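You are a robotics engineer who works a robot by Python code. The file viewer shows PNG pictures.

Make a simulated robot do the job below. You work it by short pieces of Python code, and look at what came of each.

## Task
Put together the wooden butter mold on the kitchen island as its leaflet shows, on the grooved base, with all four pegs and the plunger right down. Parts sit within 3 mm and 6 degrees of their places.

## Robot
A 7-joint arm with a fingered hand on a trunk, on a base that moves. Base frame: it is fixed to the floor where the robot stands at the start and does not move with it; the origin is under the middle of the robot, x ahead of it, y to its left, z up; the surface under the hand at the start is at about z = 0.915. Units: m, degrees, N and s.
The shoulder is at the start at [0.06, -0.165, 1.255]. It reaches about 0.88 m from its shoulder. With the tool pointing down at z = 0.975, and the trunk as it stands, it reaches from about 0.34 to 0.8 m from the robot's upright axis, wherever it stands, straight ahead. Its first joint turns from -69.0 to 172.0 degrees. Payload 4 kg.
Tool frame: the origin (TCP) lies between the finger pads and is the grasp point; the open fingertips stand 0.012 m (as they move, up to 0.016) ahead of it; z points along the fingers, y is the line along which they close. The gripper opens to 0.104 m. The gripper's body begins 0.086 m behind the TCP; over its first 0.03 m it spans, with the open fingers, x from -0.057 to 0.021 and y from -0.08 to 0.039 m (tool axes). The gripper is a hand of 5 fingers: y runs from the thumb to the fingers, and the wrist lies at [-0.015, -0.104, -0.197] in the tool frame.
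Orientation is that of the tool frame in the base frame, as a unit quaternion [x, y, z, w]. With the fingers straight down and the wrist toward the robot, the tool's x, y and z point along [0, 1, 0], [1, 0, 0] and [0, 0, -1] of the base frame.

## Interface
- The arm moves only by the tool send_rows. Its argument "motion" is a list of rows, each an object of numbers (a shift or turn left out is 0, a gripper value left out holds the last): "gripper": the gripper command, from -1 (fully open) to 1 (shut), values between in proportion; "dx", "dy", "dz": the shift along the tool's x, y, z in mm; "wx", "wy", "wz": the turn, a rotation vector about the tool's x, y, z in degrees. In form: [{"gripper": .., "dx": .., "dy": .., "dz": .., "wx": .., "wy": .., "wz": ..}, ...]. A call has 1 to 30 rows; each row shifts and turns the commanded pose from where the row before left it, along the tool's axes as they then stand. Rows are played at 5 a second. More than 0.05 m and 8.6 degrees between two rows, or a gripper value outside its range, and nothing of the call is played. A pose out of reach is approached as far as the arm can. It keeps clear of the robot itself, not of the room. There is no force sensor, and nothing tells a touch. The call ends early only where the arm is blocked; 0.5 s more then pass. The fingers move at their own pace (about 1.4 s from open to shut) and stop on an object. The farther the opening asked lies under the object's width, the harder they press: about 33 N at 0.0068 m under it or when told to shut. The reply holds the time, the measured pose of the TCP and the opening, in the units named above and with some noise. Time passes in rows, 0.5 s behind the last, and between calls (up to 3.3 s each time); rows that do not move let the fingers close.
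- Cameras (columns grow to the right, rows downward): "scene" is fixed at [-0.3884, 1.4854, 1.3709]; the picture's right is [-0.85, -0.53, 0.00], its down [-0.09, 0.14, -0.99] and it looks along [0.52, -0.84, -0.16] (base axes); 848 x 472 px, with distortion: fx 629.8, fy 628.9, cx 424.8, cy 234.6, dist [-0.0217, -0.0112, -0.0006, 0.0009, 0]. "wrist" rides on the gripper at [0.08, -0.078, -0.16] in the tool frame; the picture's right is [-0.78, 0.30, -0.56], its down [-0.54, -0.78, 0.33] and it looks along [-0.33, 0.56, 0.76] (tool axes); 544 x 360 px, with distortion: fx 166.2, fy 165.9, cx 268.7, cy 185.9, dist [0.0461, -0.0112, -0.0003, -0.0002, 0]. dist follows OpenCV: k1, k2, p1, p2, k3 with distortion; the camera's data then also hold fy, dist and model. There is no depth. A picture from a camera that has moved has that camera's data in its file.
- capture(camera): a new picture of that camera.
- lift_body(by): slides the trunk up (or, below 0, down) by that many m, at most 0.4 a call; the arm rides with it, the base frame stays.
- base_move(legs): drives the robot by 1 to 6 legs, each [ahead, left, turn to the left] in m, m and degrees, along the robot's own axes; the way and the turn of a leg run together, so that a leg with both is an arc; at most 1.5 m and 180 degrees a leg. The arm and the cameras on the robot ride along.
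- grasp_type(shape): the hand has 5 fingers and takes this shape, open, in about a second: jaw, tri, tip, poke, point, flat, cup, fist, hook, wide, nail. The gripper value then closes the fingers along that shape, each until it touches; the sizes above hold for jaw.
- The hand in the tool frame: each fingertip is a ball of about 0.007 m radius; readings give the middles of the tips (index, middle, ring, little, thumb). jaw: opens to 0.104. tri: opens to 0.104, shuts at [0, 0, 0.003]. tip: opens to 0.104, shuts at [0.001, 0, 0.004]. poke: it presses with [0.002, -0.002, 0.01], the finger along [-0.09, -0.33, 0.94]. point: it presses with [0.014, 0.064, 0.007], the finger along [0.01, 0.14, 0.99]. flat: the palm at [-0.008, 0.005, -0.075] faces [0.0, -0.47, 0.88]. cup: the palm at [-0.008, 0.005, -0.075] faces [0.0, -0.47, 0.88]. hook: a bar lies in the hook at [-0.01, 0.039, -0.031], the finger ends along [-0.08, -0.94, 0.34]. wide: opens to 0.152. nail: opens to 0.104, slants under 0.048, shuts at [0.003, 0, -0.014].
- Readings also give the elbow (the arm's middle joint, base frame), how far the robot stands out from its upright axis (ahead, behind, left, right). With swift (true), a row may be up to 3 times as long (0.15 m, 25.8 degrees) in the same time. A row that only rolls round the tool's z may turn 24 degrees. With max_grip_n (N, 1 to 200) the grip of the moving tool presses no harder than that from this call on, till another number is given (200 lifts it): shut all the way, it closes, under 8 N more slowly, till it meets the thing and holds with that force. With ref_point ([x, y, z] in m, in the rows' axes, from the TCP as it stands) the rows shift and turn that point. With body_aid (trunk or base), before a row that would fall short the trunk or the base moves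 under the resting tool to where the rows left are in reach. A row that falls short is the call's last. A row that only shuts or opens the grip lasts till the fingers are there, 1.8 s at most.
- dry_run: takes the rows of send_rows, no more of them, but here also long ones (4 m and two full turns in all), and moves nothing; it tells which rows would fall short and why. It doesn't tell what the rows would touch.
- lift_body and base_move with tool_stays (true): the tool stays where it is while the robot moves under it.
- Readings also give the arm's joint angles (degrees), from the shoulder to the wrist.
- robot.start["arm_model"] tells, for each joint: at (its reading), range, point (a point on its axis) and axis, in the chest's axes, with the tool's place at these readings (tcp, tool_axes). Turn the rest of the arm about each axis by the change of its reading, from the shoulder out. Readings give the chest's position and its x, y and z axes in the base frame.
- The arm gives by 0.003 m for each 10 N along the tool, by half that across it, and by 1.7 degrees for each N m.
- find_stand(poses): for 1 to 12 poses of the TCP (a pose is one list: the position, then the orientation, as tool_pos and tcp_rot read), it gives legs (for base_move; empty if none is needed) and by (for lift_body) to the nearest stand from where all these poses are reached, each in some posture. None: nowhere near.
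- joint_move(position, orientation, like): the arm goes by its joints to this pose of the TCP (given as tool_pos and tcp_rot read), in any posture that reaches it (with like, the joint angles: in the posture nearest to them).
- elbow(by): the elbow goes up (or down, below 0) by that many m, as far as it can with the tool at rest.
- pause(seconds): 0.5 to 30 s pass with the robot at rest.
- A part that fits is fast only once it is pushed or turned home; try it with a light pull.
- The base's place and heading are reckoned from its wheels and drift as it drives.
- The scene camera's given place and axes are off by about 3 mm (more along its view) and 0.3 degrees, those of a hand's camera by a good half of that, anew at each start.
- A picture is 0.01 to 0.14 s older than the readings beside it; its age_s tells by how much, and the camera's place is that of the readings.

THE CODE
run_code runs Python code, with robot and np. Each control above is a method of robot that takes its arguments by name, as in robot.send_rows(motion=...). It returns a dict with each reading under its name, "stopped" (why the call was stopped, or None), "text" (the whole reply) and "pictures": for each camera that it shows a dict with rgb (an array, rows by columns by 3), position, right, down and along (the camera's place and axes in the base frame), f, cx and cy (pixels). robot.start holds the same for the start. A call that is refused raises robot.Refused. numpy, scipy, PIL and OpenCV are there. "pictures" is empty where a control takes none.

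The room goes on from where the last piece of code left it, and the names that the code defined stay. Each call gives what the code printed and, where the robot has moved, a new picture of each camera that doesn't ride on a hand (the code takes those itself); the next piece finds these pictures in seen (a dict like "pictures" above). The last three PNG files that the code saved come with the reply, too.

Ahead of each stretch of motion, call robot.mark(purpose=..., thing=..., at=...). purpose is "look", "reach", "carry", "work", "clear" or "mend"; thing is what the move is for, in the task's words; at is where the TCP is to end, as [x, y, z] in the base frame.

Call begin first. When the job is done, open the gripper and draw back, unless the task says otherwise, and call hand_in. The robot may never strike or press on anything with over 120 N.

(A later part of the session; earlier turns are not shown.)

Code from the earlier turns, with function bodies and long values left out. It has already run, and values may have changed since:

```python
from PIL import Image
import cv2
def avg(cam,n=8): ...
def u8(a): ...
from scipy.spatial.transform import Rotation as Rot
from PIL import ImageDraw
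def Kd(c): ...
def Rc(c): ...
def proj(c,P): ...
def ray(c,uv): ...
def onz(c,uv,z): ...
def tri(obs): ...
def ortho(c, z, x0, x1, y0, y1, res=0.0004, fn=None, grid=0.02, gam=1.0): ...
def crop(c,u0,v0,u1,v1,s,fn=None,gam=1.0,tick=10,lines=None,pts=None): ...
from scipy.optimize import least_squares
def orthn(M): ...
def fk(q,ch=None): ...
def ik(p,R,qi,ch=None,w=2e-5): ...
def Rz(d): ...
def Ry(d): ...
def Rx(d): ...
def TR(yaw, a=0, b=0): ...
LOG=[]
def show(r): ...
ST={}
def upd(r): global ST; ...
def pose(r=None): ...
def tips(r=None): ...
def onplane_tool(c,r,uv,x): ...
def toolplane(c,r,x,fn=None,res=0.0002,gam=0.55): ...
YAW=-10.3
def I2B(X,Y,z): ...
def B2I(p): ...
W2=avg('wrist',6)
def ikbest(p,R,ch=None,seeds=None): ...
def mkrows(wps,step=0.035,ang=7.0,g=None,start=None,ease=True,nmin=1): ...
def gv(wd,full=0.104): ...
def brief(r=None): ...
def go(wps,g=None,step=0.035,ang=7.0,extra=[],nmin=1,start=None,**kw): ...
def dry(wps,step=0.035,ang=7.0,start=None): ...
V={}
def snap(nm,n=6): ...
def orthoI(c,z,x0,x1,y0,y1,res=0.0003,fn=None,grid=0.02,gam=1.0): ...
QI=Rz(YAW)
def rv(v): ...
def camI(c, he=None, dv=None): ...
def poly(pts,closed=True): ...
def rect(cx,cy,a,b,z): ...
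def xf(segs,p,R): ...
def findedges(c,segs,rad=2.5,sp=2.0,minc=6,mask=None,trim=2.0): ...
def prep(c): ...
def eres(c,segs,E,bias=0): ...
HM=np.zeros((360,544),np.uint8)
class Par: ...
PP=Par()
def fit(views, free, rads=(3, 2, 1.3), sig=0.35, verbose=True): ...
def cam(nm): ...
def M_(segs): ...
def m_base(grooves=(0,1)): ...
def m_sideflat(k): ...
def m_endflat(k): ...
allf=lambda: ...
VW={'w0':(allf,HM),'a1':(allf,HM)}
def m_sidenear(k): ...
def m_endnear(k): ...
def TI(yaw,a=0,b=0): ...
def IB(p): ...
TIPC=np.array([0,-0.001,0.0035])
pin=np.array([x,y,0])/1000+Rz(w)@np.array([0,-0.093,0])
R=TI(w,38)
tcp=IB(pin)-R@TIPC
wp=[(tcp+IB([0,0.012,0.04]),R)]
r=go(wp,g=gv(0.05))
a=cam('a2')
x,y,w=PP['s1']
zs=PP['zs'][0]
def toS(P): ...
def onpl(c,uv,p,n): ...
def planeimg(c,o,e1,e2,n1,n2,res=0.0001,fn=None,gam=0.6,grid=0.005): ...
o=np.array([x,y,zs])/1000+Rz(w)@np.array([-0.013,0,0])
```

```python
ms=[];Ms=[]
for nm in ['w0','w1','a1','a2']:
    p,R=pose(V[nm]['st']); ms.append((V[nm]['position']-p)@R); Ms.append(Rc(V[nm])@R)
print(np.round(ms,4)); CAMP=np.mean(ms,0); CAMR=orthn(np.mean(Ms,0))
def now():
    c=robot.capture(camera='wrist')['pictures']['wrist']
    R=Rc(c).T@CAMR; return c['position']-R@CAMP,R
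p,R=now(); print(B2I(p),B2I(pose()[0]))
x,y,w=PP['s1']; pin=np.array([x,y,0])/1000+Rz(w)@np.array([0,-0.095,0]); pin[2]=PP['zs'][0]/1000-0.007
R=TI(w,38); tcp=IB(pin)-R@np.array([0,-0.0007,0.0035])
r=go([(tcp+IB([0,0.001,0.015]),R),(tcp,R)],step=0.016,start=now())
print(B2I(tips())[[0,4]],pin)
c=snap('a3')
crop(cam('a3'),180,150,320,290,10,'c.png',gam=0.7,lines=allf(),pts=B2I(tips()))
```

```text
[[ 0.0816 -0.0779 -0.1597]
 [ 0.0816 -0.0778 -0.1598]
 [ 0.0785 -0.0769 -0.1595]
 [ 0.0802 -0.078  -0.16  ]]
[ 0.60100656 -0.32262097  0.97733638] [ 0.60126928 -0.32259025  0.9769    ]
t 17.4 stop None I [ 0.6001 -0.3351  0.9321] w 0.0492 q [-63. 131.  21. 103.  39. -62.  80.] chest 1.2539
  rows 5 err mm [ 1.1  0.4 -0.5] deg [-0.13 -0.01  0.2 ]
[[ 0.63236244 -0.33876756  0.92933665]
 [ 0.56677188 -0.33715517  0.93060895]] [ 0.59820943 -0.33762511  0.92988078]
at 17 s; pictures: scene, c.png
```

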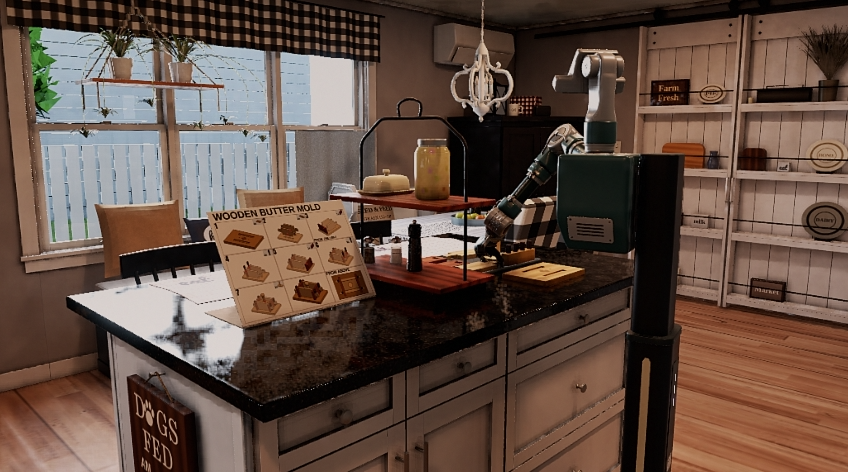

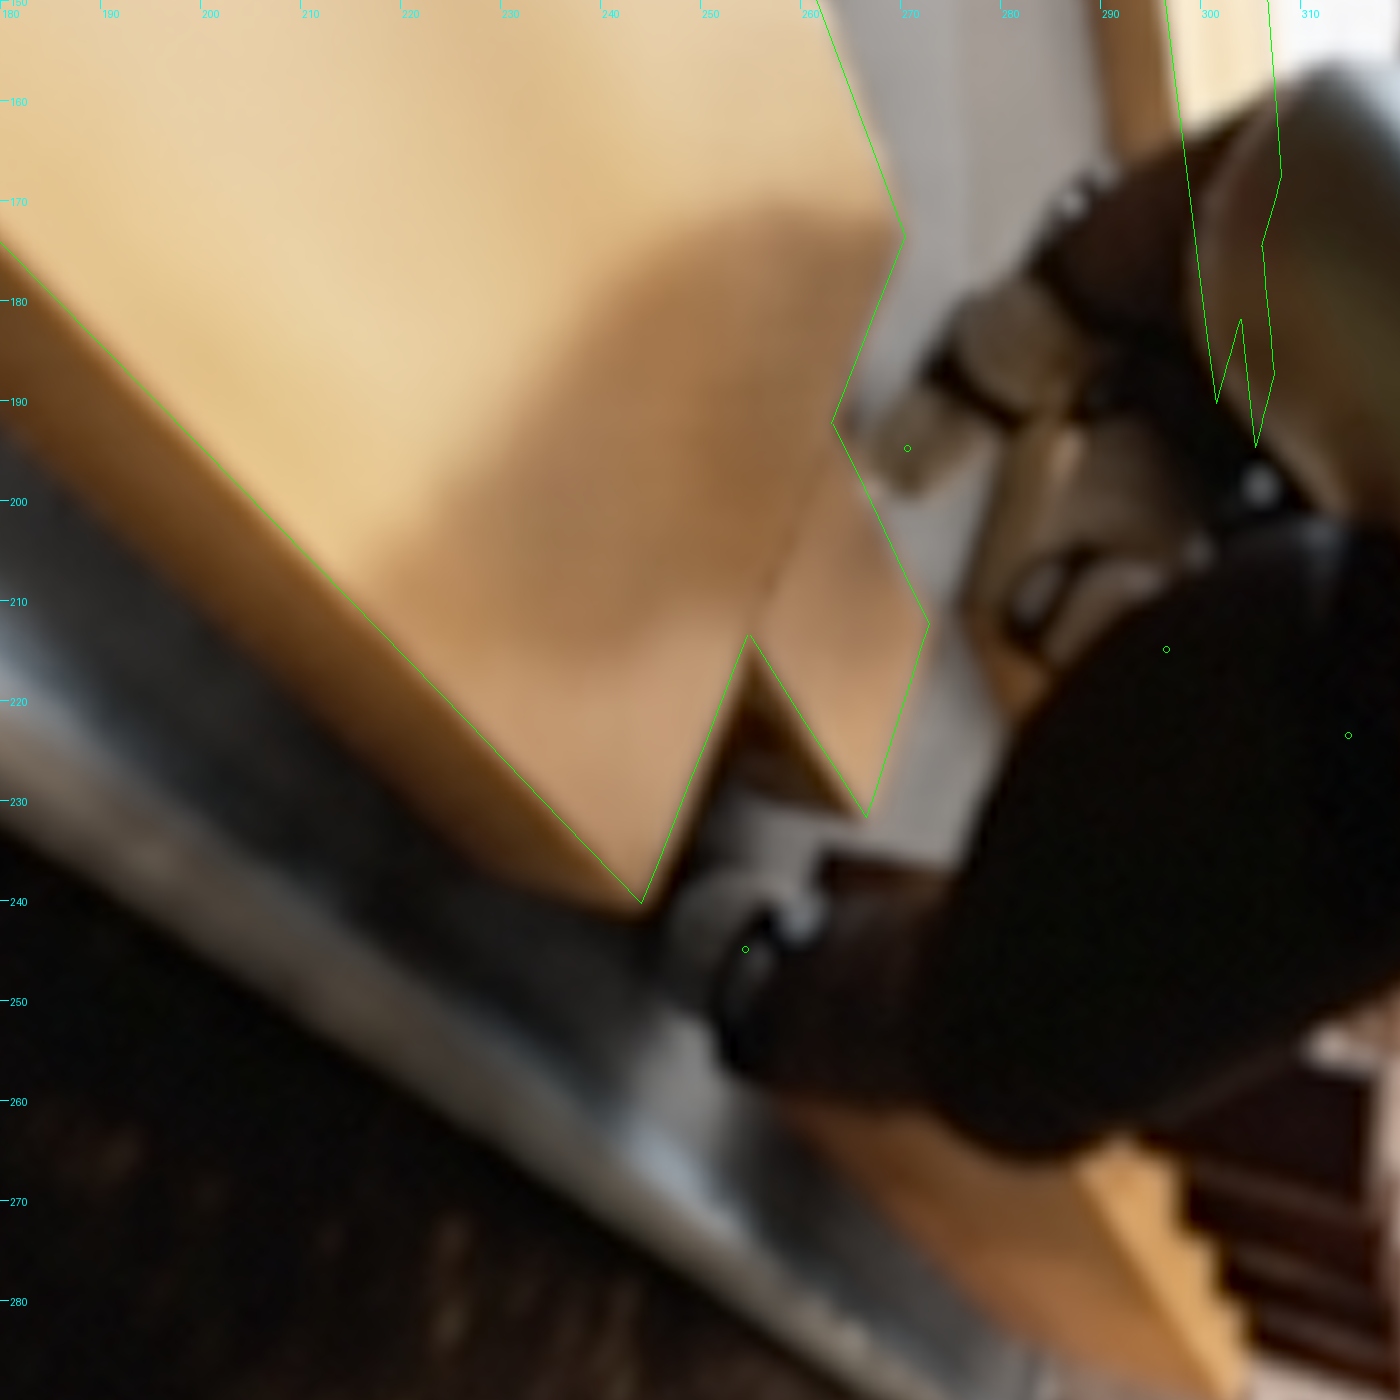

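```python
for nm in ['w0','w1','a1','a2','a3']:
    p,R=pose(V[nm]['st']); print(nm,((V[nm]['position']-p)@R).round(4), np.degrees(Rot.from_matrix(CAMR.T@Rc(V[nm])@R).as_rotvec()).round(2))
p,R=pose(W2['st']) if 'st' in W2 else pose(LOG[1]); print('w2',((W2['position']-p)@R).round(4))
print(robot.start['pictures'].keys())
print(ST['text'])
```

```text
w0 [ 0.0816 -0.0779 -0.1597] [-0.05  0.08  0.09]
w1 [ 0.0816 -0.0778 -0.1598] [-0.05  0.03  0.02]
a1 [ 0.0785 -0.0769 -0.1595] [ 0.01 -0.07 -0.01]
a2 [ 0.0802 -0.078  -0.16  ] [ 0.09 -0.04 -0.11]
a3 [ 0.0802 -0.0771 -0.1607] [-0.04  0.04 -0.1 ]
w2 [ 0.0815 -0.0777 -0.1597]
dict_keys(['scene', 'wrist'])
time_s: 17.4
tool_pos: [0.5305, -0.437, 0.9321]
tcp_rot: [0.738, 0.59, -0.255, 0.204]
gripper_width: 0.0492
shape: tip
fingertips: [[-0.0001, 0.0324, 0.0036], [-0.0088, -0.0039, -0.0467], [-0.0249, -0.0063, -0.0554], [-0.0362, -0.0084, -0.0616], [-0.0018, -0.0332, 0.0033]]
joint angles: [-63.3, 131.3, 20.6, 103.0, 38.7, -61.5, 80.3]
elbow: [0.2715, -0.4165, 1.3387]
joints allow a turn about the tool's z of: [20.0, -40.0]
trunk travel left (down, up): [-0.75, 0.16]
robot x, y, heading: [0.0013, -0.0025, 0.0]
stands out: [0.589, 0.24, 0.24, 0.499]
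chest position: [0.0018, -0.0035, 1.2539]
chest axes: [[1.0, 0.0, -0.0023], [0.0, 1.0, 0.0033], [0.0023, -0.0033, 1.0]]
at 17 s; pictures: none, as the robot has not moved
```

```python
CAMP=np.array([0.080,-0.078,-0.160])
for nm in V: V[nm]['raw']={k:np.array(V[nm][k]) for k in ['position','right','down','along']}
def usesrc(src):
    for nm,c in V.items():
        if 'raw' not in c: continue
        for k in c['raw']: c[k]=c['raw'][k].copy()
        if src=='tool':
            p,R=pose(c['st']); c['position']=p+R@CAMP
VW['a3']=(allf,HM)
FREE=['he','bias','base','baseD','sideD','zs','ze','s1','s2','endD','e1','e2']
for src in ['pic','tool']:
    usesrc(src); print(src)
    Es=fit(VW,FREE+['dv_'+k for k in VW],rads=(2,1.3),verbose=2)
```

```text
pic
w0 363 med|e| 0.12
a1 495 med|e| 0.08
a2 461 med|e| 0.07
a3 308 med|e| 0.1
he [ 1.02 -1.74 -1.66  0.05 -0.07  0.1 ] +- [1.38 1.78 1.16 0.07 0.06 0.11]
bias [0.85] +- [0.06]
base [ 4.0142e+02 -3.3869e+02  9.3301e+02 -2.9000e-01] +- [1.82 1.12 1.16 0.13]
baseD [158.69 238.31  17.81 121.36  79.91] +- [0.48 0.72 0.13 0.46 0.24]
sideD [ 79.34 119.12  25.64  41.34  -0.16] +- [0.3  0.46 0.12 0.15 0.09]
zs [936.9] +- [1.1]
ze [935.23] +- [1.1]
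s1 [ 602.27 -242.2    -2.64] +- [1.8  1.23 0.13]
s2 [ 775.52 -410.02  -10.61] +- [2.07 1.21 0.61]
endD [ 6.9310e+01  1.2652e+02  2.8920e+01  1.8500e+01  7.9700e+01 -1.2000e-01] +- [0.32 0.43 0.28 0.14 0.29 0.15]
e1 [ 690.45 -213.03   -2.51] +- [1.85 1.28 0.17]
e2 [ 798.34 -216.38   -2.59] +- [1.96 1.31 0.28]
dv_w0 [ 0.02 -0.65  0.06 -0.1  -0.04 -0.08] +- [0.27 0.27 0.28 0.05 0.05 0.05]
dv_a1 [ 0.06  0.94 -0.11  0.06  0.02 -0.  ] +- [0.19 0.22 0.23 0.05 0.05 0.04]
dv_a2 [-0.01  0.11  0.28  0.02  0.03  0.  ] +- [0.2  0.21 0.22 0.05 0.04 0.04]
dv_a3 [-0.05 -0.41 -0.25  0.02  0.02  0.04] +- [0.21 0.21 0.22 0.05 0.04 0.04]
tool
w0 363 med|e| 0.12
a1 493 med|e| 0.07
a2 460 med|e| 0.07
a3 308 med|e| 0.1
he [-1.    0.06 -1.6   0.02 -0.04  0.05] +- [1.39 1.78 1.16 0.07 0.06 0.11]
bias [0.85] +- [0.06]
base [ 4.0300e+02 -3.4007e+02  9.3409e+02 -2.3000e-01] +- [1.82 1.12 1.17 0.13]
baseD [158.38 237.81  17.72 121.25  79.7 ] +- [0.48 0.73 0.13 0.45 0.24]
sideD [ 79.2  118.85  25.6   41.27  -0.17] +- [0.3  0.46 0.12 0.15 0.09]
zs [937.99] +- [1.1]
ze [936.34] +- [1.1]
s1 [ 603.37 -243.7    -2.59] +- [1.8  1.23 0.13]
s2 [ 776.55 -410.99  -10.48] +- [2.07 1.21 0.6 ]
endD [ 69.2  126.28  28.85  18.47  79.54  -0.13] +- [0.32 0.43 0.28 0.14 0.29 0.15]
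e1 [ 691.35 -214.49   -2.46] +- [1.85 1.28 0.17]
e2 [ 799.07 -217.7    -2.54] +- [1.95 1.31 0.28]
dv_w0 [-0.22  0.07 -0.01  0.02  0.01 -0.06] +- [0.27 0.27 0.28 0.05 0.05 0.05]
dv_a1 [ 0.41 -0.33 -0.   -0.03  0.01 -0.02] +- [0.19 0.22 0.23 0.05 0.05 0.04]
dv_a2 [-0.54  0.25 -0.04  0.    0.03  0.02] +- [0.2  0.21 0.22 0.05 0.04 0.04]
dv_a3 [ 0.36 -0.    0.03  0.01  0.01  0.04] +- [0.21 0.21 0.22 0.05 0.04 0.04]
at 17 s; pictures: none, as the robot has not moved
```

```python
def snap(nm,n=6):
    c=avg('wrist',n); c['st']={k:v for k,v in ST.items() if k!='pictures'}
    c['raw']={k:np.array(c[k]) for k in ['position','right','down','along']}
    p,R=pose(c['st']); c['position']=0.5*(c['position']+p+R@CAMP); V[nm]=c; return c
for nm,c in V.items():
    p,R=pose(c['st']); c['position']=0.5*(c['raw']['position']+p+R@CAMP)
Es=fit(VW,FREE+['dv_'+k for k in VW],rads=(1.3,),verbose=1)
r=upd(robot.send_rows(motion=[{'gripper':1}],max_grip_n=4)); brief(); print(r['fingertips'])
for k in range(3):
    if ST['gripper_width']>0.0275:
        r=upd(robot.send_rows(motion=[{'gripper':1}])); brief(); print(r['fingertips'])
c=snap('a4')
crop(cam('a4'),180,150,320,290,10,'c.png',gam=0.7,lines=allf(),pts=B2I(tips()))
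```

```text
w0 362 med|e| 0.13
a1 500 med|e| 0.07
a2 461 med|e| 0.08
a3 304 med|e| 0.1
he [ 0.03 -0.87 -1.63  0.03 -0.07  0.07] +- [1.39 1.78 1.16 0.07 0.06 0.11]
bias [0.85] +- [0.06]
base [ 4.0219e+02 -3.3938e+02  9.3368e+02 -2.6000e-01] +- [1.82 1.12 1.17 0.13]
baseD [158.63 238.05  17.75 121.29  79.76] +- [0.48 0.73 0.14 0.45 0.24]
sideD [ 79.31 118.99  25.63  41.29  -0.14] +- [0.3  0.45 0.13 0.15 0.09]
zs [937.48] +- [1.1]
ze [935.77] +- [1.1]
s1 [ 602.79 -242.94   -2.6 ] +- [1.8  1.23 0.13]
s2 [ 775.96 -410.47  -10.58] +- [2.07 1.21 0.6 ]
endD [ 6.9270e+01  1.2643e+02  2.8880e+01  1.8480e+01  7.9650e+01 -1.2000e-01] +- [0.32 0.43 0.28 0.14 0.29 0.15]
e1 [ 690.89 -213.76   -2.47] +- [1.85 1.28 0.17]
e2 [ 798.66 -217.02   -2.56] +- [1.95 1.31 0.28]
t 18.1 stop None I [ 0.6002 -0.336   0.932 ] w 0.0399 q [-63. 131.  20. 103.  39. -61.  80.] chest 1.2538
[[0.0002, 0.0265, 0.004], [-0.0088, -0.0039, -0.0467], [-0.0249, -0.0063, -0.0554], [-0.0362, -0.0084, -0.0616], [-0.0008, -0.0268, 0.0034]]
t 18.8 stop None I [ 0.6003 -0.3361  0.9321] w 0.0221 q [-63. 131.  20. 103.  39. -61.  80.] chest 1.2539
[[0.0001, 0.0199, 0.0041], [-0.0088, -0.0039, -0.0467], [-0.0249, -0.0063, -0.0554], [-0.0362, -0.0084, -0.0616], [-0.0011, -0.0194, 0.0043]]
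at 19 s; pictures: scene, c.png
```

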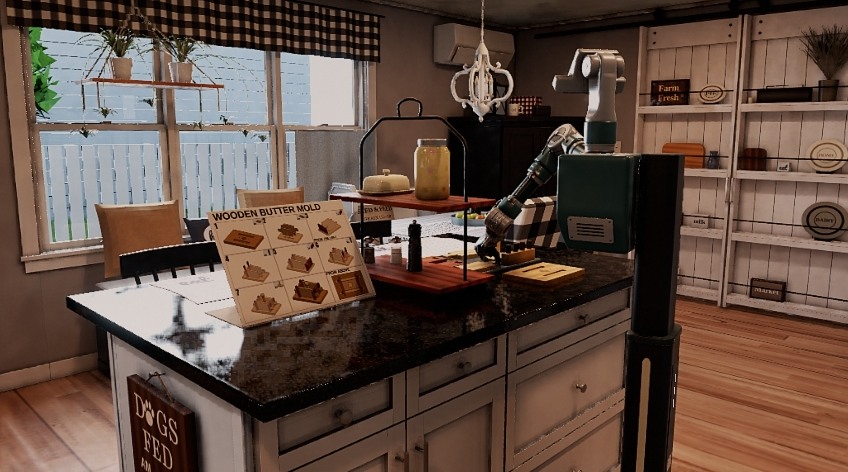

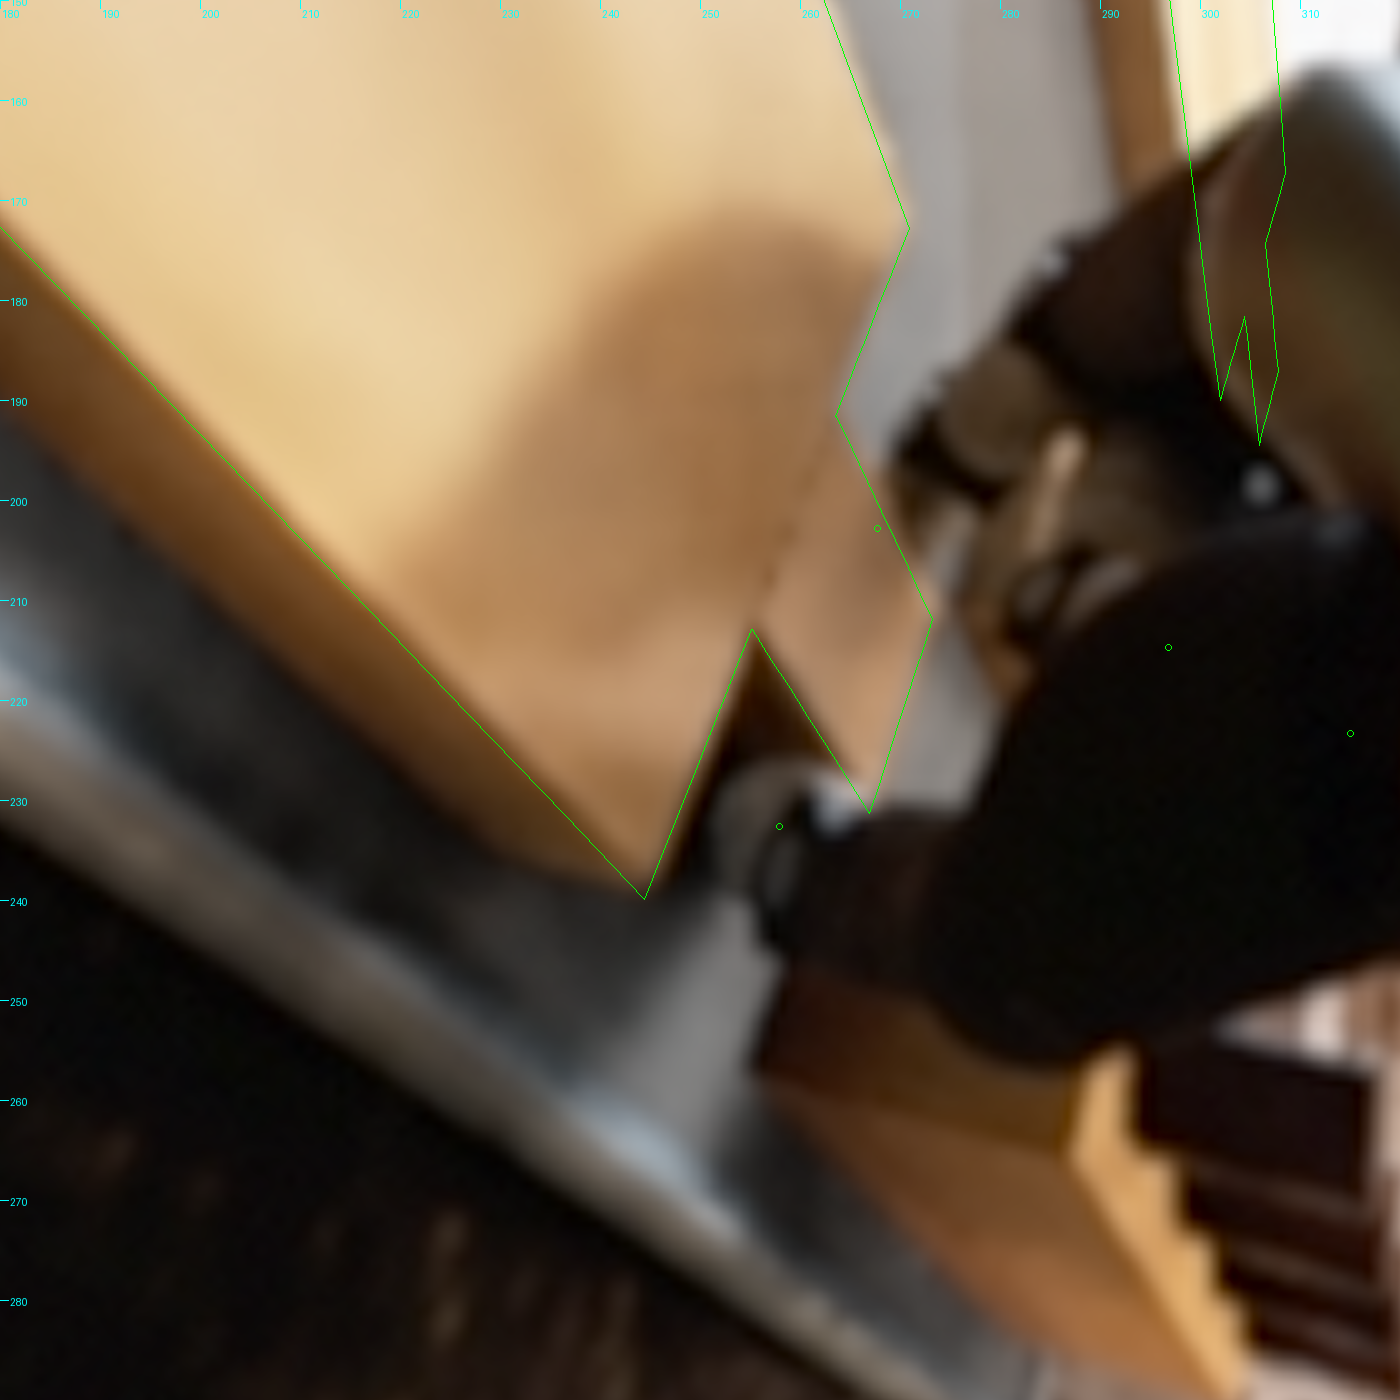

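```python
# general solids: list of (center,half,R) boxes for occlusion, and edges
def boxedges(lo,hi,skip=None):
    out=[]
    for ax in range(3):
        o=[k for k in range(3) if k!=ax]
        for s0 in (0,1):
            for s1 in (0,1):
                a=np.array(lo,float); b=np.array(lo,float); b[ax]=hi[ax]
                for k,s in zip(o,(s0,s1)):
                    a[k]=b[k]=(hi if s else lo)[k]
                if skip is None or not skip(a,b): out.append((a,b))
    return out
PP.add('sideT',[16,15],[0.5,0.5])
def side_local():
    W,L,tw,tl,dz=PP['sideD']; T,tt=PP['sideT']; e=[]
    e+=boxedges((-W/2,-L/2,-T/2),(W/2,L/2,T/2),skip=lambda a,b:a[0]!=b[0])
    for sg in (1,-1):
        for z in (-T/2,T/2):
            for u in (1,-1): e.append((np.array([u*W/2,sg*L/2,z]),np.array([u*tw/2,sg*L/2,z])))
        for u in (1,-1):
            for z in (-tt/2,tt/2): e.append((np.array([u*tw/2,sg*L/2,z]),np.array([u*tw/2,sg*(L/2+tl),z])))
            e.append((np.array([u*tw/2,sg*(L/2+tl+2.7),-5.5]),np.array([u*tw/2,sg*(L/2+tl+2.7),5.5])))
        for z in (-tt/2,tt/2): e.append((np.array([-tw/2,sg*(L/2+tl),z]),np.array([tw/2,sg*(L/2+tl),z])))
    bx=[(np.zeros(3),np.array([W,L,T])/2),(np.zeros(3),np.array([tw,L+2*tl,tt])/2)]
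    return e,bx
OBJ={}   # name -> reference rotation; PP[name]=[x,y,z mm, rotvec deg (island axes)]
def setobj(nm,p,R,sp=20,sr=10):
    OBJ[nm]=R.copy(); PP.add(nm,list(np.array(p)*1000)+[0,0,0],[sp]*3+[sr]*3)
def objpose(nm): return PP[nm][:3]/1000,rv(PP[nm][3:6])@OBJ[nm]
def solid(nm,local):
    e,bx=local(); p,R=objpose(nm)
    return [(R@a/1000+p,R@b/1000+p) for a,b in e],[(R@c/1000+p,h/1000,R) for c,h in bx]
def hidden(o,P,boxes,shr=0.0004):
    P=np.atleast_2d(P); hid=np.zeros(len(P),bool)
    for c,h,R in boxes:
        a=(o-c)@R; d=(P-o)@R; hh=h-shr
        with np.errstate(divide='ignore',invalid='ignore'):
            t1=(-hh-a)/d; t2=(hh-a)/d
        tn=np.minimum(t1,t2).max(1); tf=np.maximum(t1,t2).min(1)
        hid|=(tn<tf)&(tn<1)&(tf>0)
    return hid
class Scene:
    def __init__(s,fn): s.fn=fn; s.boxes=[]
    def __call__(s):
        e,s.boxes=s.fn(); return e
_fe=findedges
def fit(views,free,rads=(3,2,1.3),sig=0.35,verbose=True,minc=6):
    for nm in views:
        prep(V[nm])
        if 'dv_'+nm not in PP.v: PP.add('dv_'+nm,[0]*6,[.4,.4,.4,.06,.06,.06])
    keys=list(free)
    def setx(x):
        o=0
        for k in keys: n=len(PP.v[k]); PP.v[k]=x[o:o+n].copy(); o+=n
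    mu=np.concatenate([PP.mu[k] for k in keys]); sg=np.concatenate([PP.sig[k] for k in keys])
    for rad in rads:
        Es={}
        for nm,(f,m) in views.items():
            segs=f(); c=cam(nm); E=_fe(c,segs,rad=rad,mask=m,minc=minc)
            if isinstance(f,Scene) and len(E):
                A=np.array([s[0] for s in segs]); B=np.array([s[1] for s in segs]); i=E[:,0].astype(int)
                P=A[i]+E[:,1:2]*(B[i]-A[i]); keep=~hidden(c['position'],P,f.boxes); E=E[keep]; P=P[keep]
                # drop samples that lie within 2 px of another visible, near-parallel edge
                U=proj(c,P); D=np.abs(((U[:,None]-U[None])*E[:,None,4:6]).sum(-1)); T=np.linalg.norm(U[:,None]-U[None],axis=-1)
                clash=(E[:,0][:,None]!=E[:,0][None])&(D<2.0)&(T<3.0)&(np.abs(E[:,4:6]@E[:,4:6].T)>0.9)
                if rad<2.1: E=E[~clash.any(1)]
            Es[nm]=E
        def F(x):
            setx(x); rs=[]
            for nm,(f,m) in views.items():
                if len(Es[nm]):
                    e=eres(cam(nm),f(),Es[nm],PP['bias'][0])/(sig*max(1,rad/2))
                    rs.append(np.sign(e)*np.sqrt(np.log1p(e*e))*0.7)
            return np.concatenate(rs+[(x-mu)/sg])
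        r=least_squares(F,np.concatenate([PP.v[k] for k in keys]),x_scale=sg,max_nfev=25)
        setx(r.x)
    sd=np.sqrt(np.diag(np.linalg.inv(r.jac.T@r.jac))); o=0
    if verbose:
        for nm,(f,m) in views.items():
            e=eres(cam(nm),f(),Es[nm],PP['bias'][0]); print(nm,len(e),'med|e|',np.median(abs(e)).round(2))
        for k in keys:
            n=len(PP.v[k])
            if not k.startswith('dv_') or verbose>1: print(k,PP.v[k].round(2).tolist(),'+-',sd[o:o+n].round(2).tolist())
            o+=n
    return Es
def vis(nm,f):
    segs=f(); c=cam(nm); out=[]
    for a,b in segs:
        T=np.linspace(0,1,13); P=a+T[:,None]*(b-a); h=hidden(c['position'],0.5*(P[1:]+P[:-1]),getattr(f,'boxes',[]))
        out+=[(P[k],P[k+1]) for k in range(12) if not h[k]]
    return out
np.set_printoptions(suppress=True,linewidth=160)
p,R=pose(); 
robot.mark(purpose='carry',thing='first side: stand it on end to regrip it',at=IB([0.61,-0.31,1.125]).tolist())
r=go([(p+IB([0,0.004,0.03]),R),(p+IB([0,0.012,0.09]),R)],step=0.018); print(r['fingertips'])
c=snap('a5')
pc=B2I(tips()[[0,4]].mean(0)); th=np.degrees(np.arcsin((pc[2]-0.9295)/0.197)); print(pc,th)
Rb=Rz(-2.6)@Rx(-th); setobj('S',pc+Rb@np.array([0,0.095,0]),Rb)
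scS=Scene(lambda:solid('S',side_local))
fit({'a5':(scS,HM)},['S'],rads=(6,4,2,1.3))
po,Ro=objpose('S'); print('tips in board',((B2I(tips()[[0,4]])-po)@Ro*1000).round(1))
crop(cam('a5'),0,0,400,360,4,'c.png',gam=0.8,lines=vis('a5',scS),pts=B2I(tips()),tick=20)
```

```text
t 20.7 stop None I [ 0.6003 -0.3231  1.0217] w 0.0211 q [-48. 130.  19. 109.  48. -65.  70.] chest 1.256
  rows 7 err mm [ 0.1  1.  -0.4] deg [ 0.08 -0.07  0.02]
[[0.0001, 0.0182, 0.0035], [-0.0081, -0.0038, -0.0532], [-0.025, -0.0054, -0.0616], [-0.0375, -0.0078, -0.0673], [0.0007, -0.0186, 0.003]]
[ 0.60007336 -0.32475011  1.01889827] 26.987642744998627
a5 271 med|e| 0.11
S [603.99, -240.68, 975.12, 0.55, 0.38, 0.19] +- [0.07, 0.05, 0.13, 0.08, 0.14, 0.07]
tips in board [[ 17.7 -95.3   1.7]
 [-19.1 -94.4   1.7]]
at 21 s; pictures: scene, c.png
```

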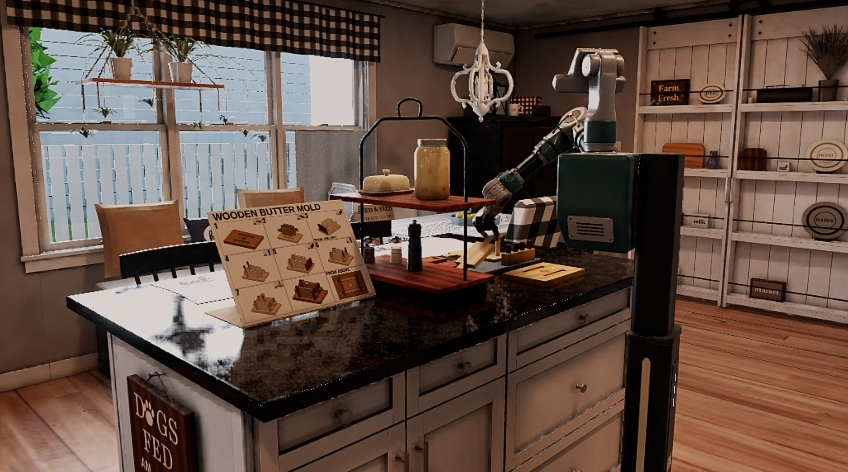

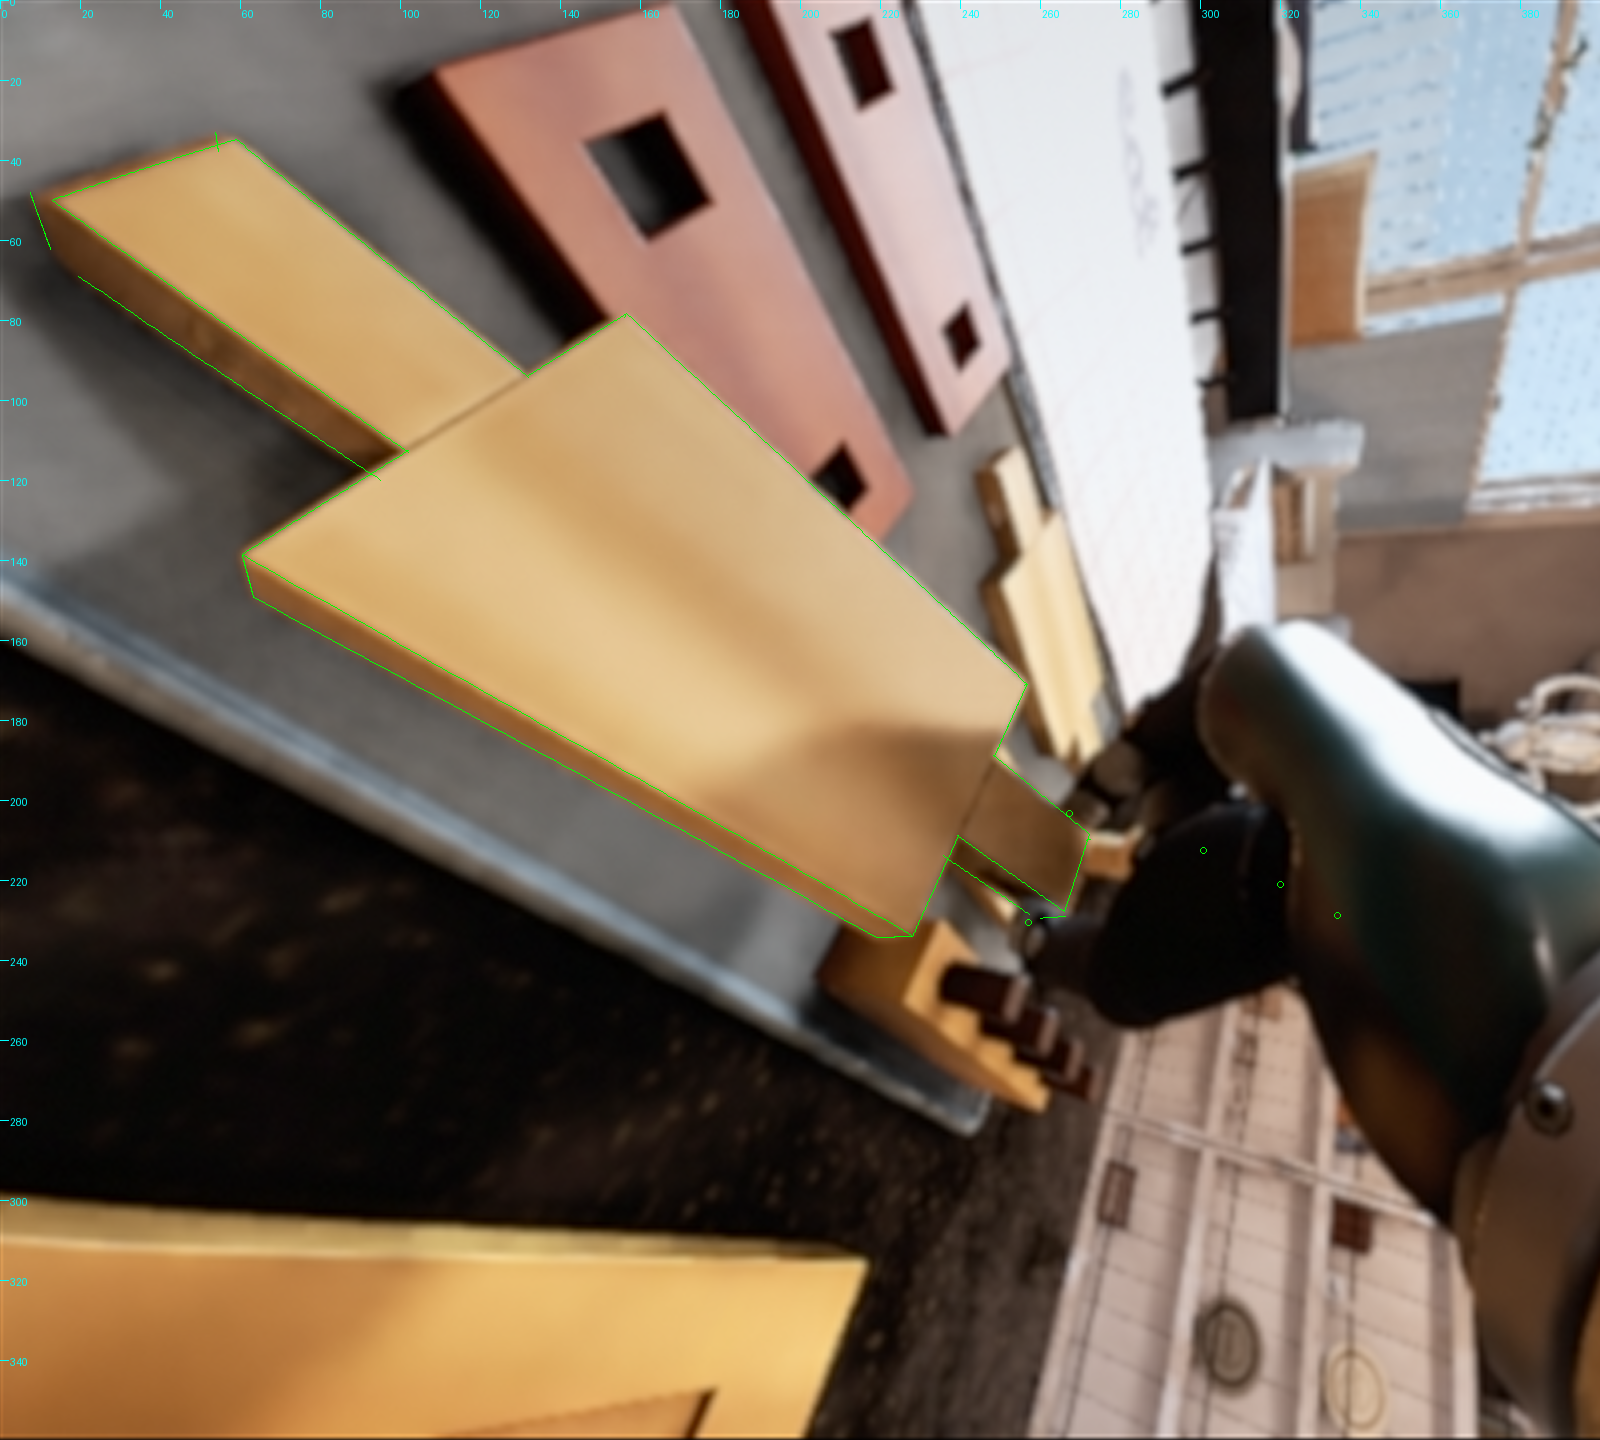

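```python
p,R=pose()
def rowsto(pts,R=None):
    # explicit rows through given poses, one row each
    p,Rp=pose(); rows=[]
    for w in pts:
        pn,Rn=w
        d=Rp.T@(pn-p)*1000; v=np.degrees(Rot.from_matrix(Rp.T@Rn).as_rotvec())
        rows.append({k:float(round(x,3)) for k,x in zip(['dx','dy','dz','wx','wy','wz'],[*d,*v])}); p,Rp=pn,Rn
    return rows
zs_=[0.012,0.034,0.056,0.074,0.087,0.096,0.102,0.106,0.109,0.112,0.115]
ys_=np.linspace(0.001,0.018,len(zs_))
rows=rowsto([(p+IB([0.001*k/10,yy,zz]),R) for k,(yy,zz) in enumerate(zip(ys_,zs_))])
r=upd(robot.send_rows(motion=rows)); brief(); print(r['fingertips'])
c=snap('a6')
crop(cam('a6'),0,0,400,360,4,'c.png',gam=0.8,pts=B2I(tips()),tick=20)
```

```text
t 23.1 stop None I [ 0.6018 -0.3064  1.1349] w 0.0218 q [-33. 132.  21. 110.  63. -69.  56.] chest 1.256
[[0.0001, 0.0182, 0.0035], [-0.008, -0.0044, -0.055], [-0.025, -0.0054, -0.0616], [-0.0375, -0.0078, -0.0673], [-0.0005, -0.018, 0.0034]]
at 23 s; pictures: scene, c.png
```

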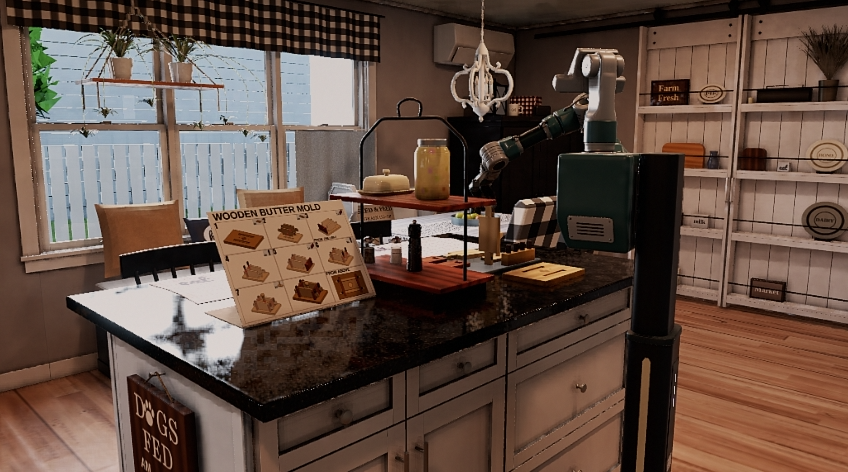

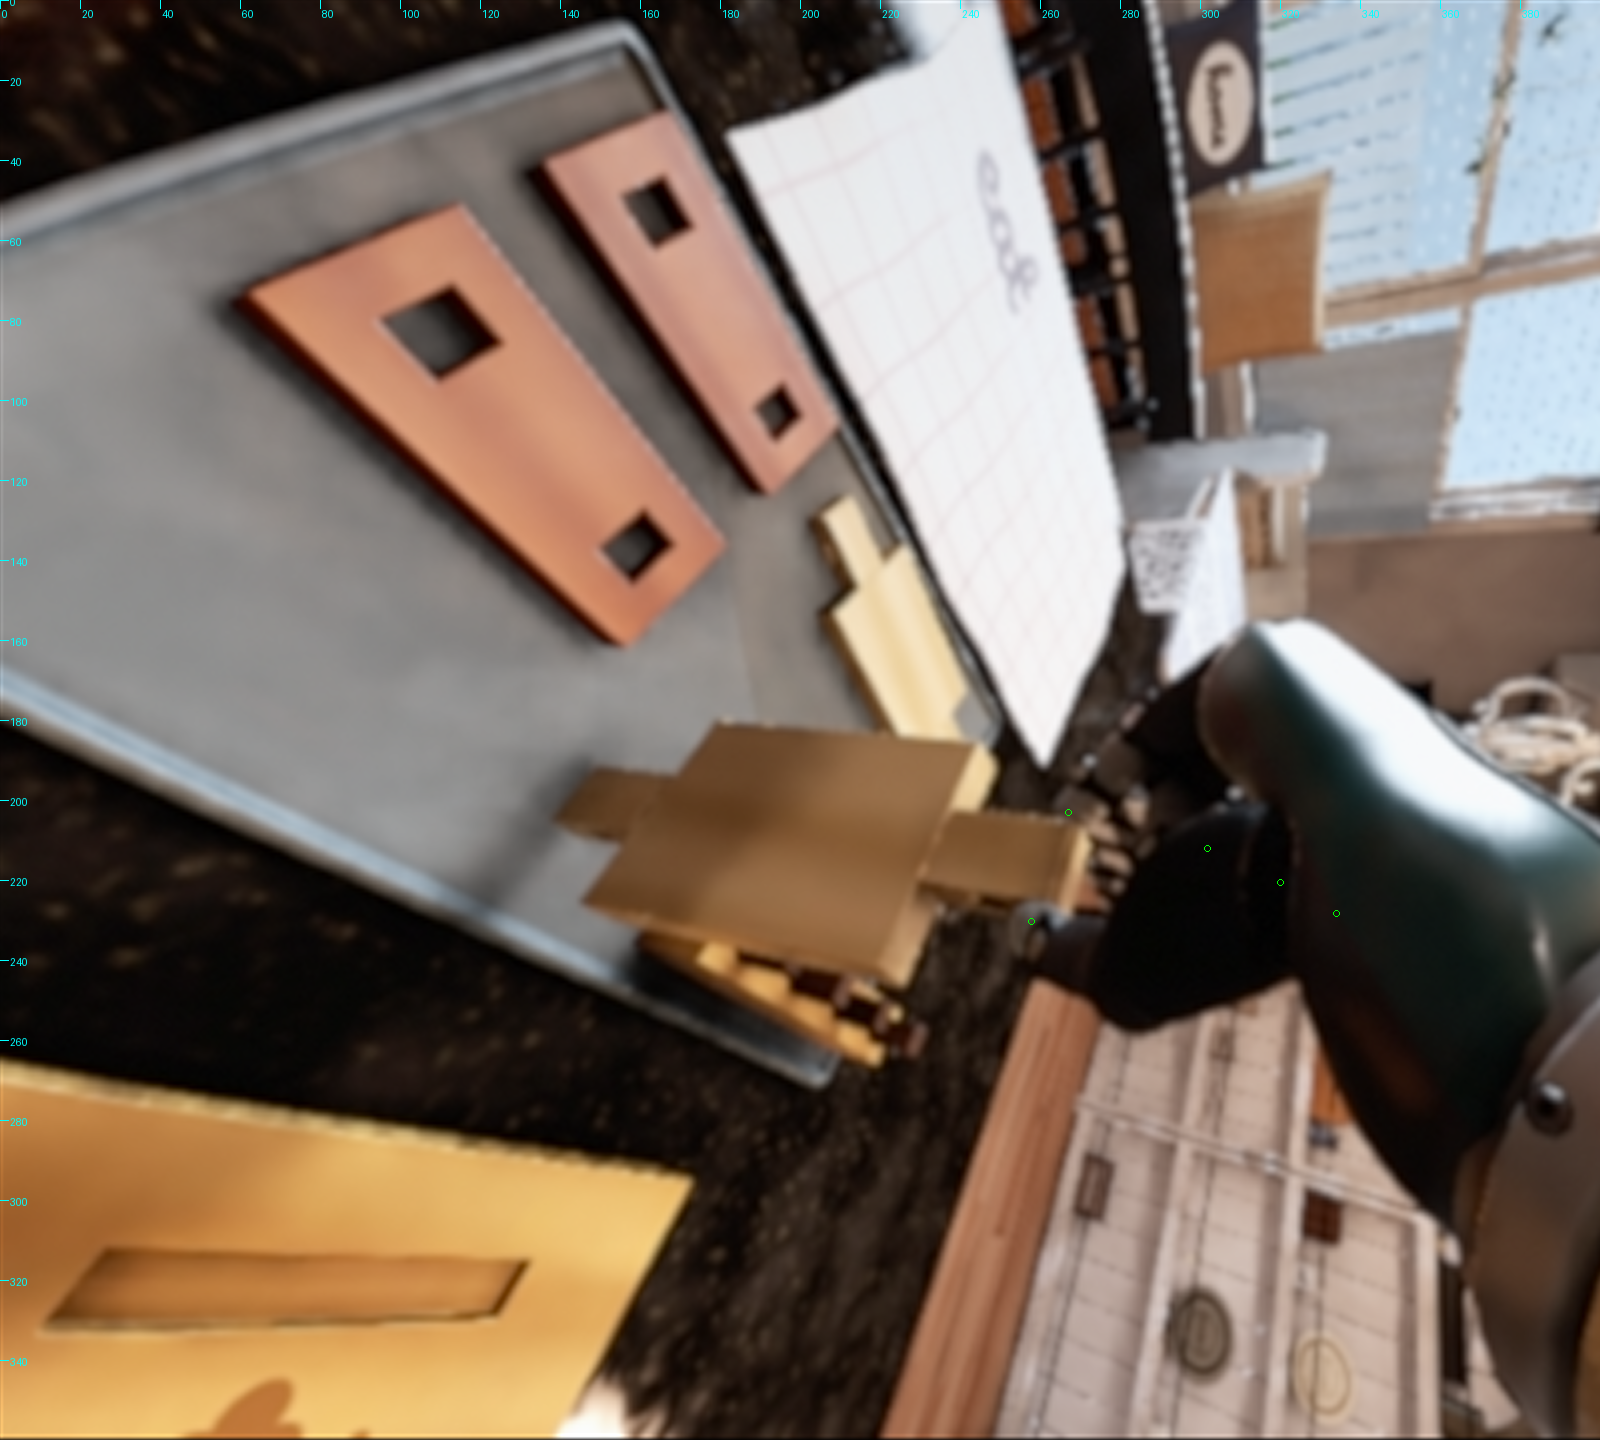

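```python
pc=B2I(tips()[[0,4]].mean(0))
best=None
for th in [80,84,88,92]:
    Rb=Rz(-2.6)@Rx(-th); setobj('S',pc+Rb@np.array([0,0.095,-0.0017]),Rb)
    Es=fit({'a6':(scS,HM)},['S'],rads=(5,3,2,1.3),verbose=0)
    e=eres(cam('a6'),scS(),Es['a6'],PP['bias'][0]); n=(abs(e)<0.3).sum(); print(th,n,len(e))
    if best is None or n>best[0]: best=(n,objpose('S'))
setobj('S',*best[1]); fit({'a6':(scS,HM)},['S'],rads=(1.3,))
def repS(nm='S'):
    po,Ro=objpose(nm); print('pos',po.round(4),'\nU',Ro[:,0].round(4),'L',Ro[:,1].round(4),'N',Ro[:,2].round(4)); print('tips in board',((B2I(tips())-po)@Ro*1000).round(1).tolist())
repS(); po,Ro=objpose('S'); print('foot',po+Ro@[0,0.1035,0])
crop(cam('a6'),120,160,300,270,8,'c.png',gam=0.8,lines=vis('a6',scS),pts=B2I(tips()),tick=20)
```

```text
80 74 142
84 64 165
88 109 185
92 109 185
a6 185 med|e| 0.24
S [599.27, -308.86, 1034.21, 0.0, 0.0, 0.0] +- [0.17, 0.42, 0.42, 0.21, 0.12, 0.28]
pos [ 0.5993 -0.3089  1.0342] 
U [ 0.9992 -0.0283 -0.0268] L [-0.0256  0.0418 -0.9988] N [0.0294 0.9987 0.041 ]
tips in board [[18.0, -98.3, 4.2], [-5.7, -147.4, 36.4], [-7.2, -163.4, 27.7], [-10.1, -175.8, 22.0], [-18.2, -97.8, 4.3]]
foot [ 0.59661538 -0.30453875  0.93083339]
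at 23 s; pictures: c.png
```

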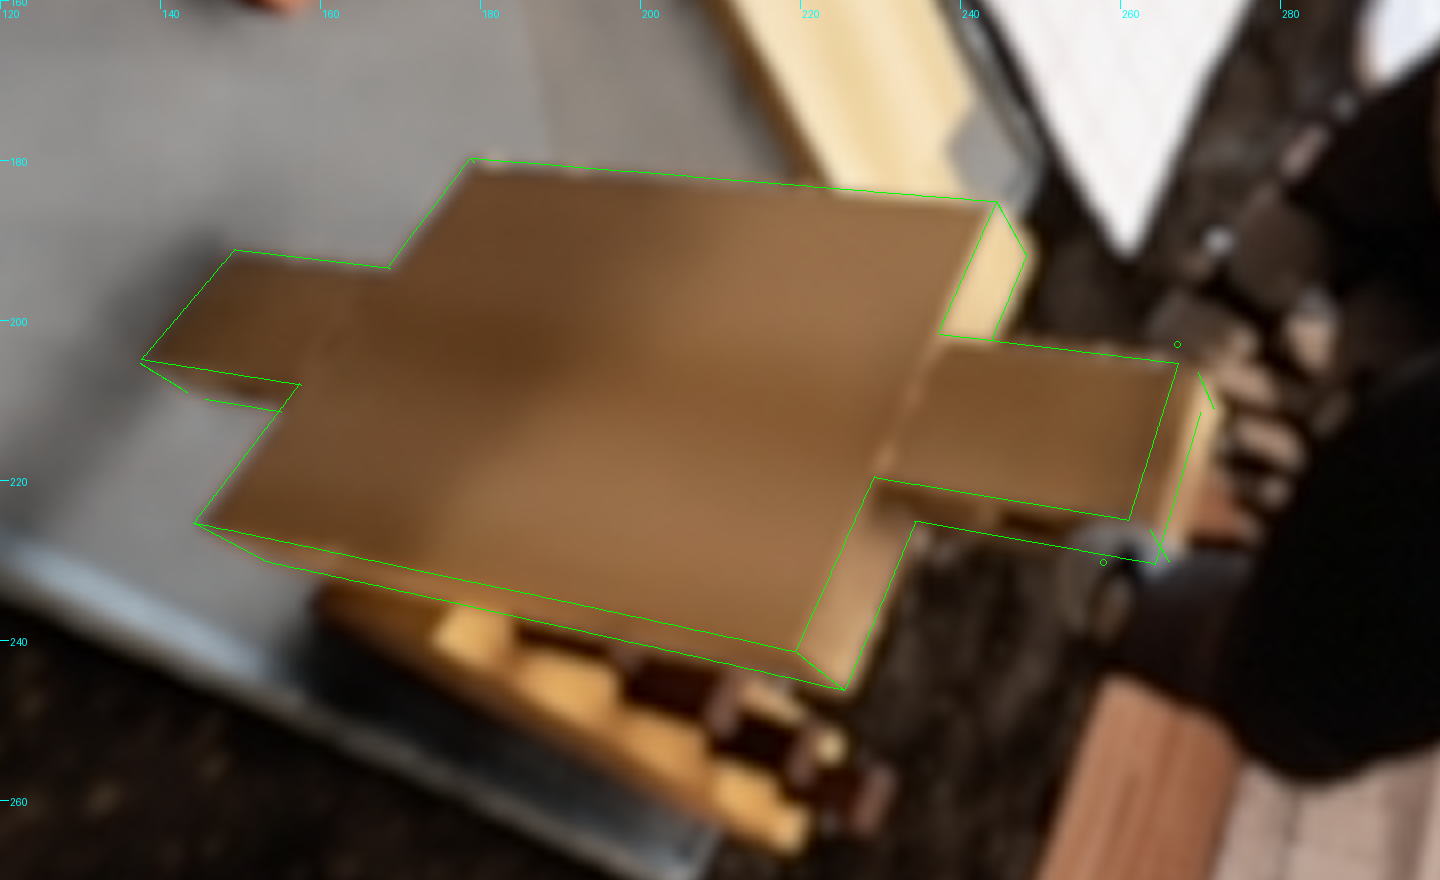

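```python
c=snap('a7')
print(np.abs(V['a7']['rgb']-V['a6']['rgb'])[170:250,130:280].mean(), c['position']-V['a6']['position'])
b0=PP['bias'].copy(); PP.mu['bias']=b0.copy()
PP.sig['sideD']=np.array([5,5,3,5,1.])
Es=fit({'a7':(scS,HM)},['S'],rads=(3,2,1.3)); repS()
Es=fit({'a7':(scS,HM)},['S','bias'],rads=(1.3,)); repS()
E=Es['a7']; e=eres(cam('a7'),scS(),E,PP['bias'][0])
for i in np.unique(E[:,0]): m=E[:,0]==i; print(int(i),m.sum(),E[m,2:4].mean(0).round(0),e[m].mean().round(2),e[m].std().round(2),E[m,6].mean().round(2),E[m,4:6].mean(0).round(1))
PP.v['bias']=b0
crop(cam('a7'),120,160,300,270,8,'c.png',gam=0.8,lines=vis('a7',scS),pts=B2I(tips()),tick=20)
```

```text
2.8721716 [0. 0. 0.]
a7 186 med|e| 0.24
S [599.26, -308.85, 1034.24, -0.01, 0.01, 0.04] +- [0.17, 0.43, 0.42, 0.21, 0.12, 0.28]
pos [ 0.5993 -0.3089  1.0342] 
U [ 0.9993 -0.0276 -0.0271] L [-0.0259  0.0416 -0.9988] N [0.0287 0.9988 0.0408]
tips in board [[18.0, -98.3, 4.2], [-5.7, -147.4, 36.3], [-7.2, -163.4, 27.7], [-10.1, -175.8, 21.9], [-18.2, -97.7, 4.2]]
a7 186 med|e| 0.23
S [599.47, -308.97, 1033.88, 0.16, 0.08, 0.12] +- [0.17, 0.41, 0.41, 0.21, 0.12, 0.29]
bias [1.28] +- [0.15]
pos [ 0.5995 -0.309   1.0339] 
U [ 0.9993 -0.0261 -0.0283] L [-0.0271  0.0445 -0.9986] N [0.0273 0.9987 0.0437]
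tips in board [[17.6, -98.7, 4.5], [-6.0, -147.6, 36.9], [-7.6, -163.6, 28.3], [-10.5, -176.0, 22.6], [-18.6, -98.0, 4.7]]
0 24 [186. 238.] 0.11 0.44 0.26 [ 0.2 -1. ]
1 20 [183. 234.] 0.16 0.45 -0.06 [ 0.2 -1. ]
3 25 [210. 183.] 0.1 0.28 0.25 [ 0.1 -1. ]
6 1 [247. 188.] -0.08 0.0 -0.68 [ 0.9 -0.5]
10 6 [174. 187.] 0.11 0.02 0.35 [-0.8 -0.6]
11 8 [151. 217.] -0.12 0.09 -0.25 [0.8 0.6]
13 7 [159. 193.] -0.2 0.11 0.34 [ 0.1 -1. ]
15 4 [152. 210.] -0.17 0.11 -0.34 [ 0.2 -1. ]
16 5 [149. 207.] -0.03 0.6 -0.06 [ 0.2 -1. ]
19 6 [143. 198.] 0.46 0.28 -0.17 [0.8 0.6]
20 5 [246. 199.] -0.12 0.06 0.67 [-0.9 -0.4]
21 8 [230. 237.] 0.17 0.06 -0.62 [0.9 0.4]
22 6 [241. 193.] 0.31 0.03 -0.33 [-0.9 -0.4]
23 10 [225. 230.] -0.06 0.47 0.05 [0.9 0.4]
25 13 [252. 203.] 0.24 0.15 0.24 [-0.1  1. ]
27 10 [248. 228.] -0.14 0.7 -0.06 [-0.2  1. ]
28 14 [245. 223.] -0.32 0.36 -0.32 [-0.2  1. ]
30 7 [266. 220.] 0.77 0.17 0.28 [1.  0.3]
31 7 [264. 215.] -0.18 0.12 0.09 [1.  0.3]
at 23 s; pictures: c.png
```

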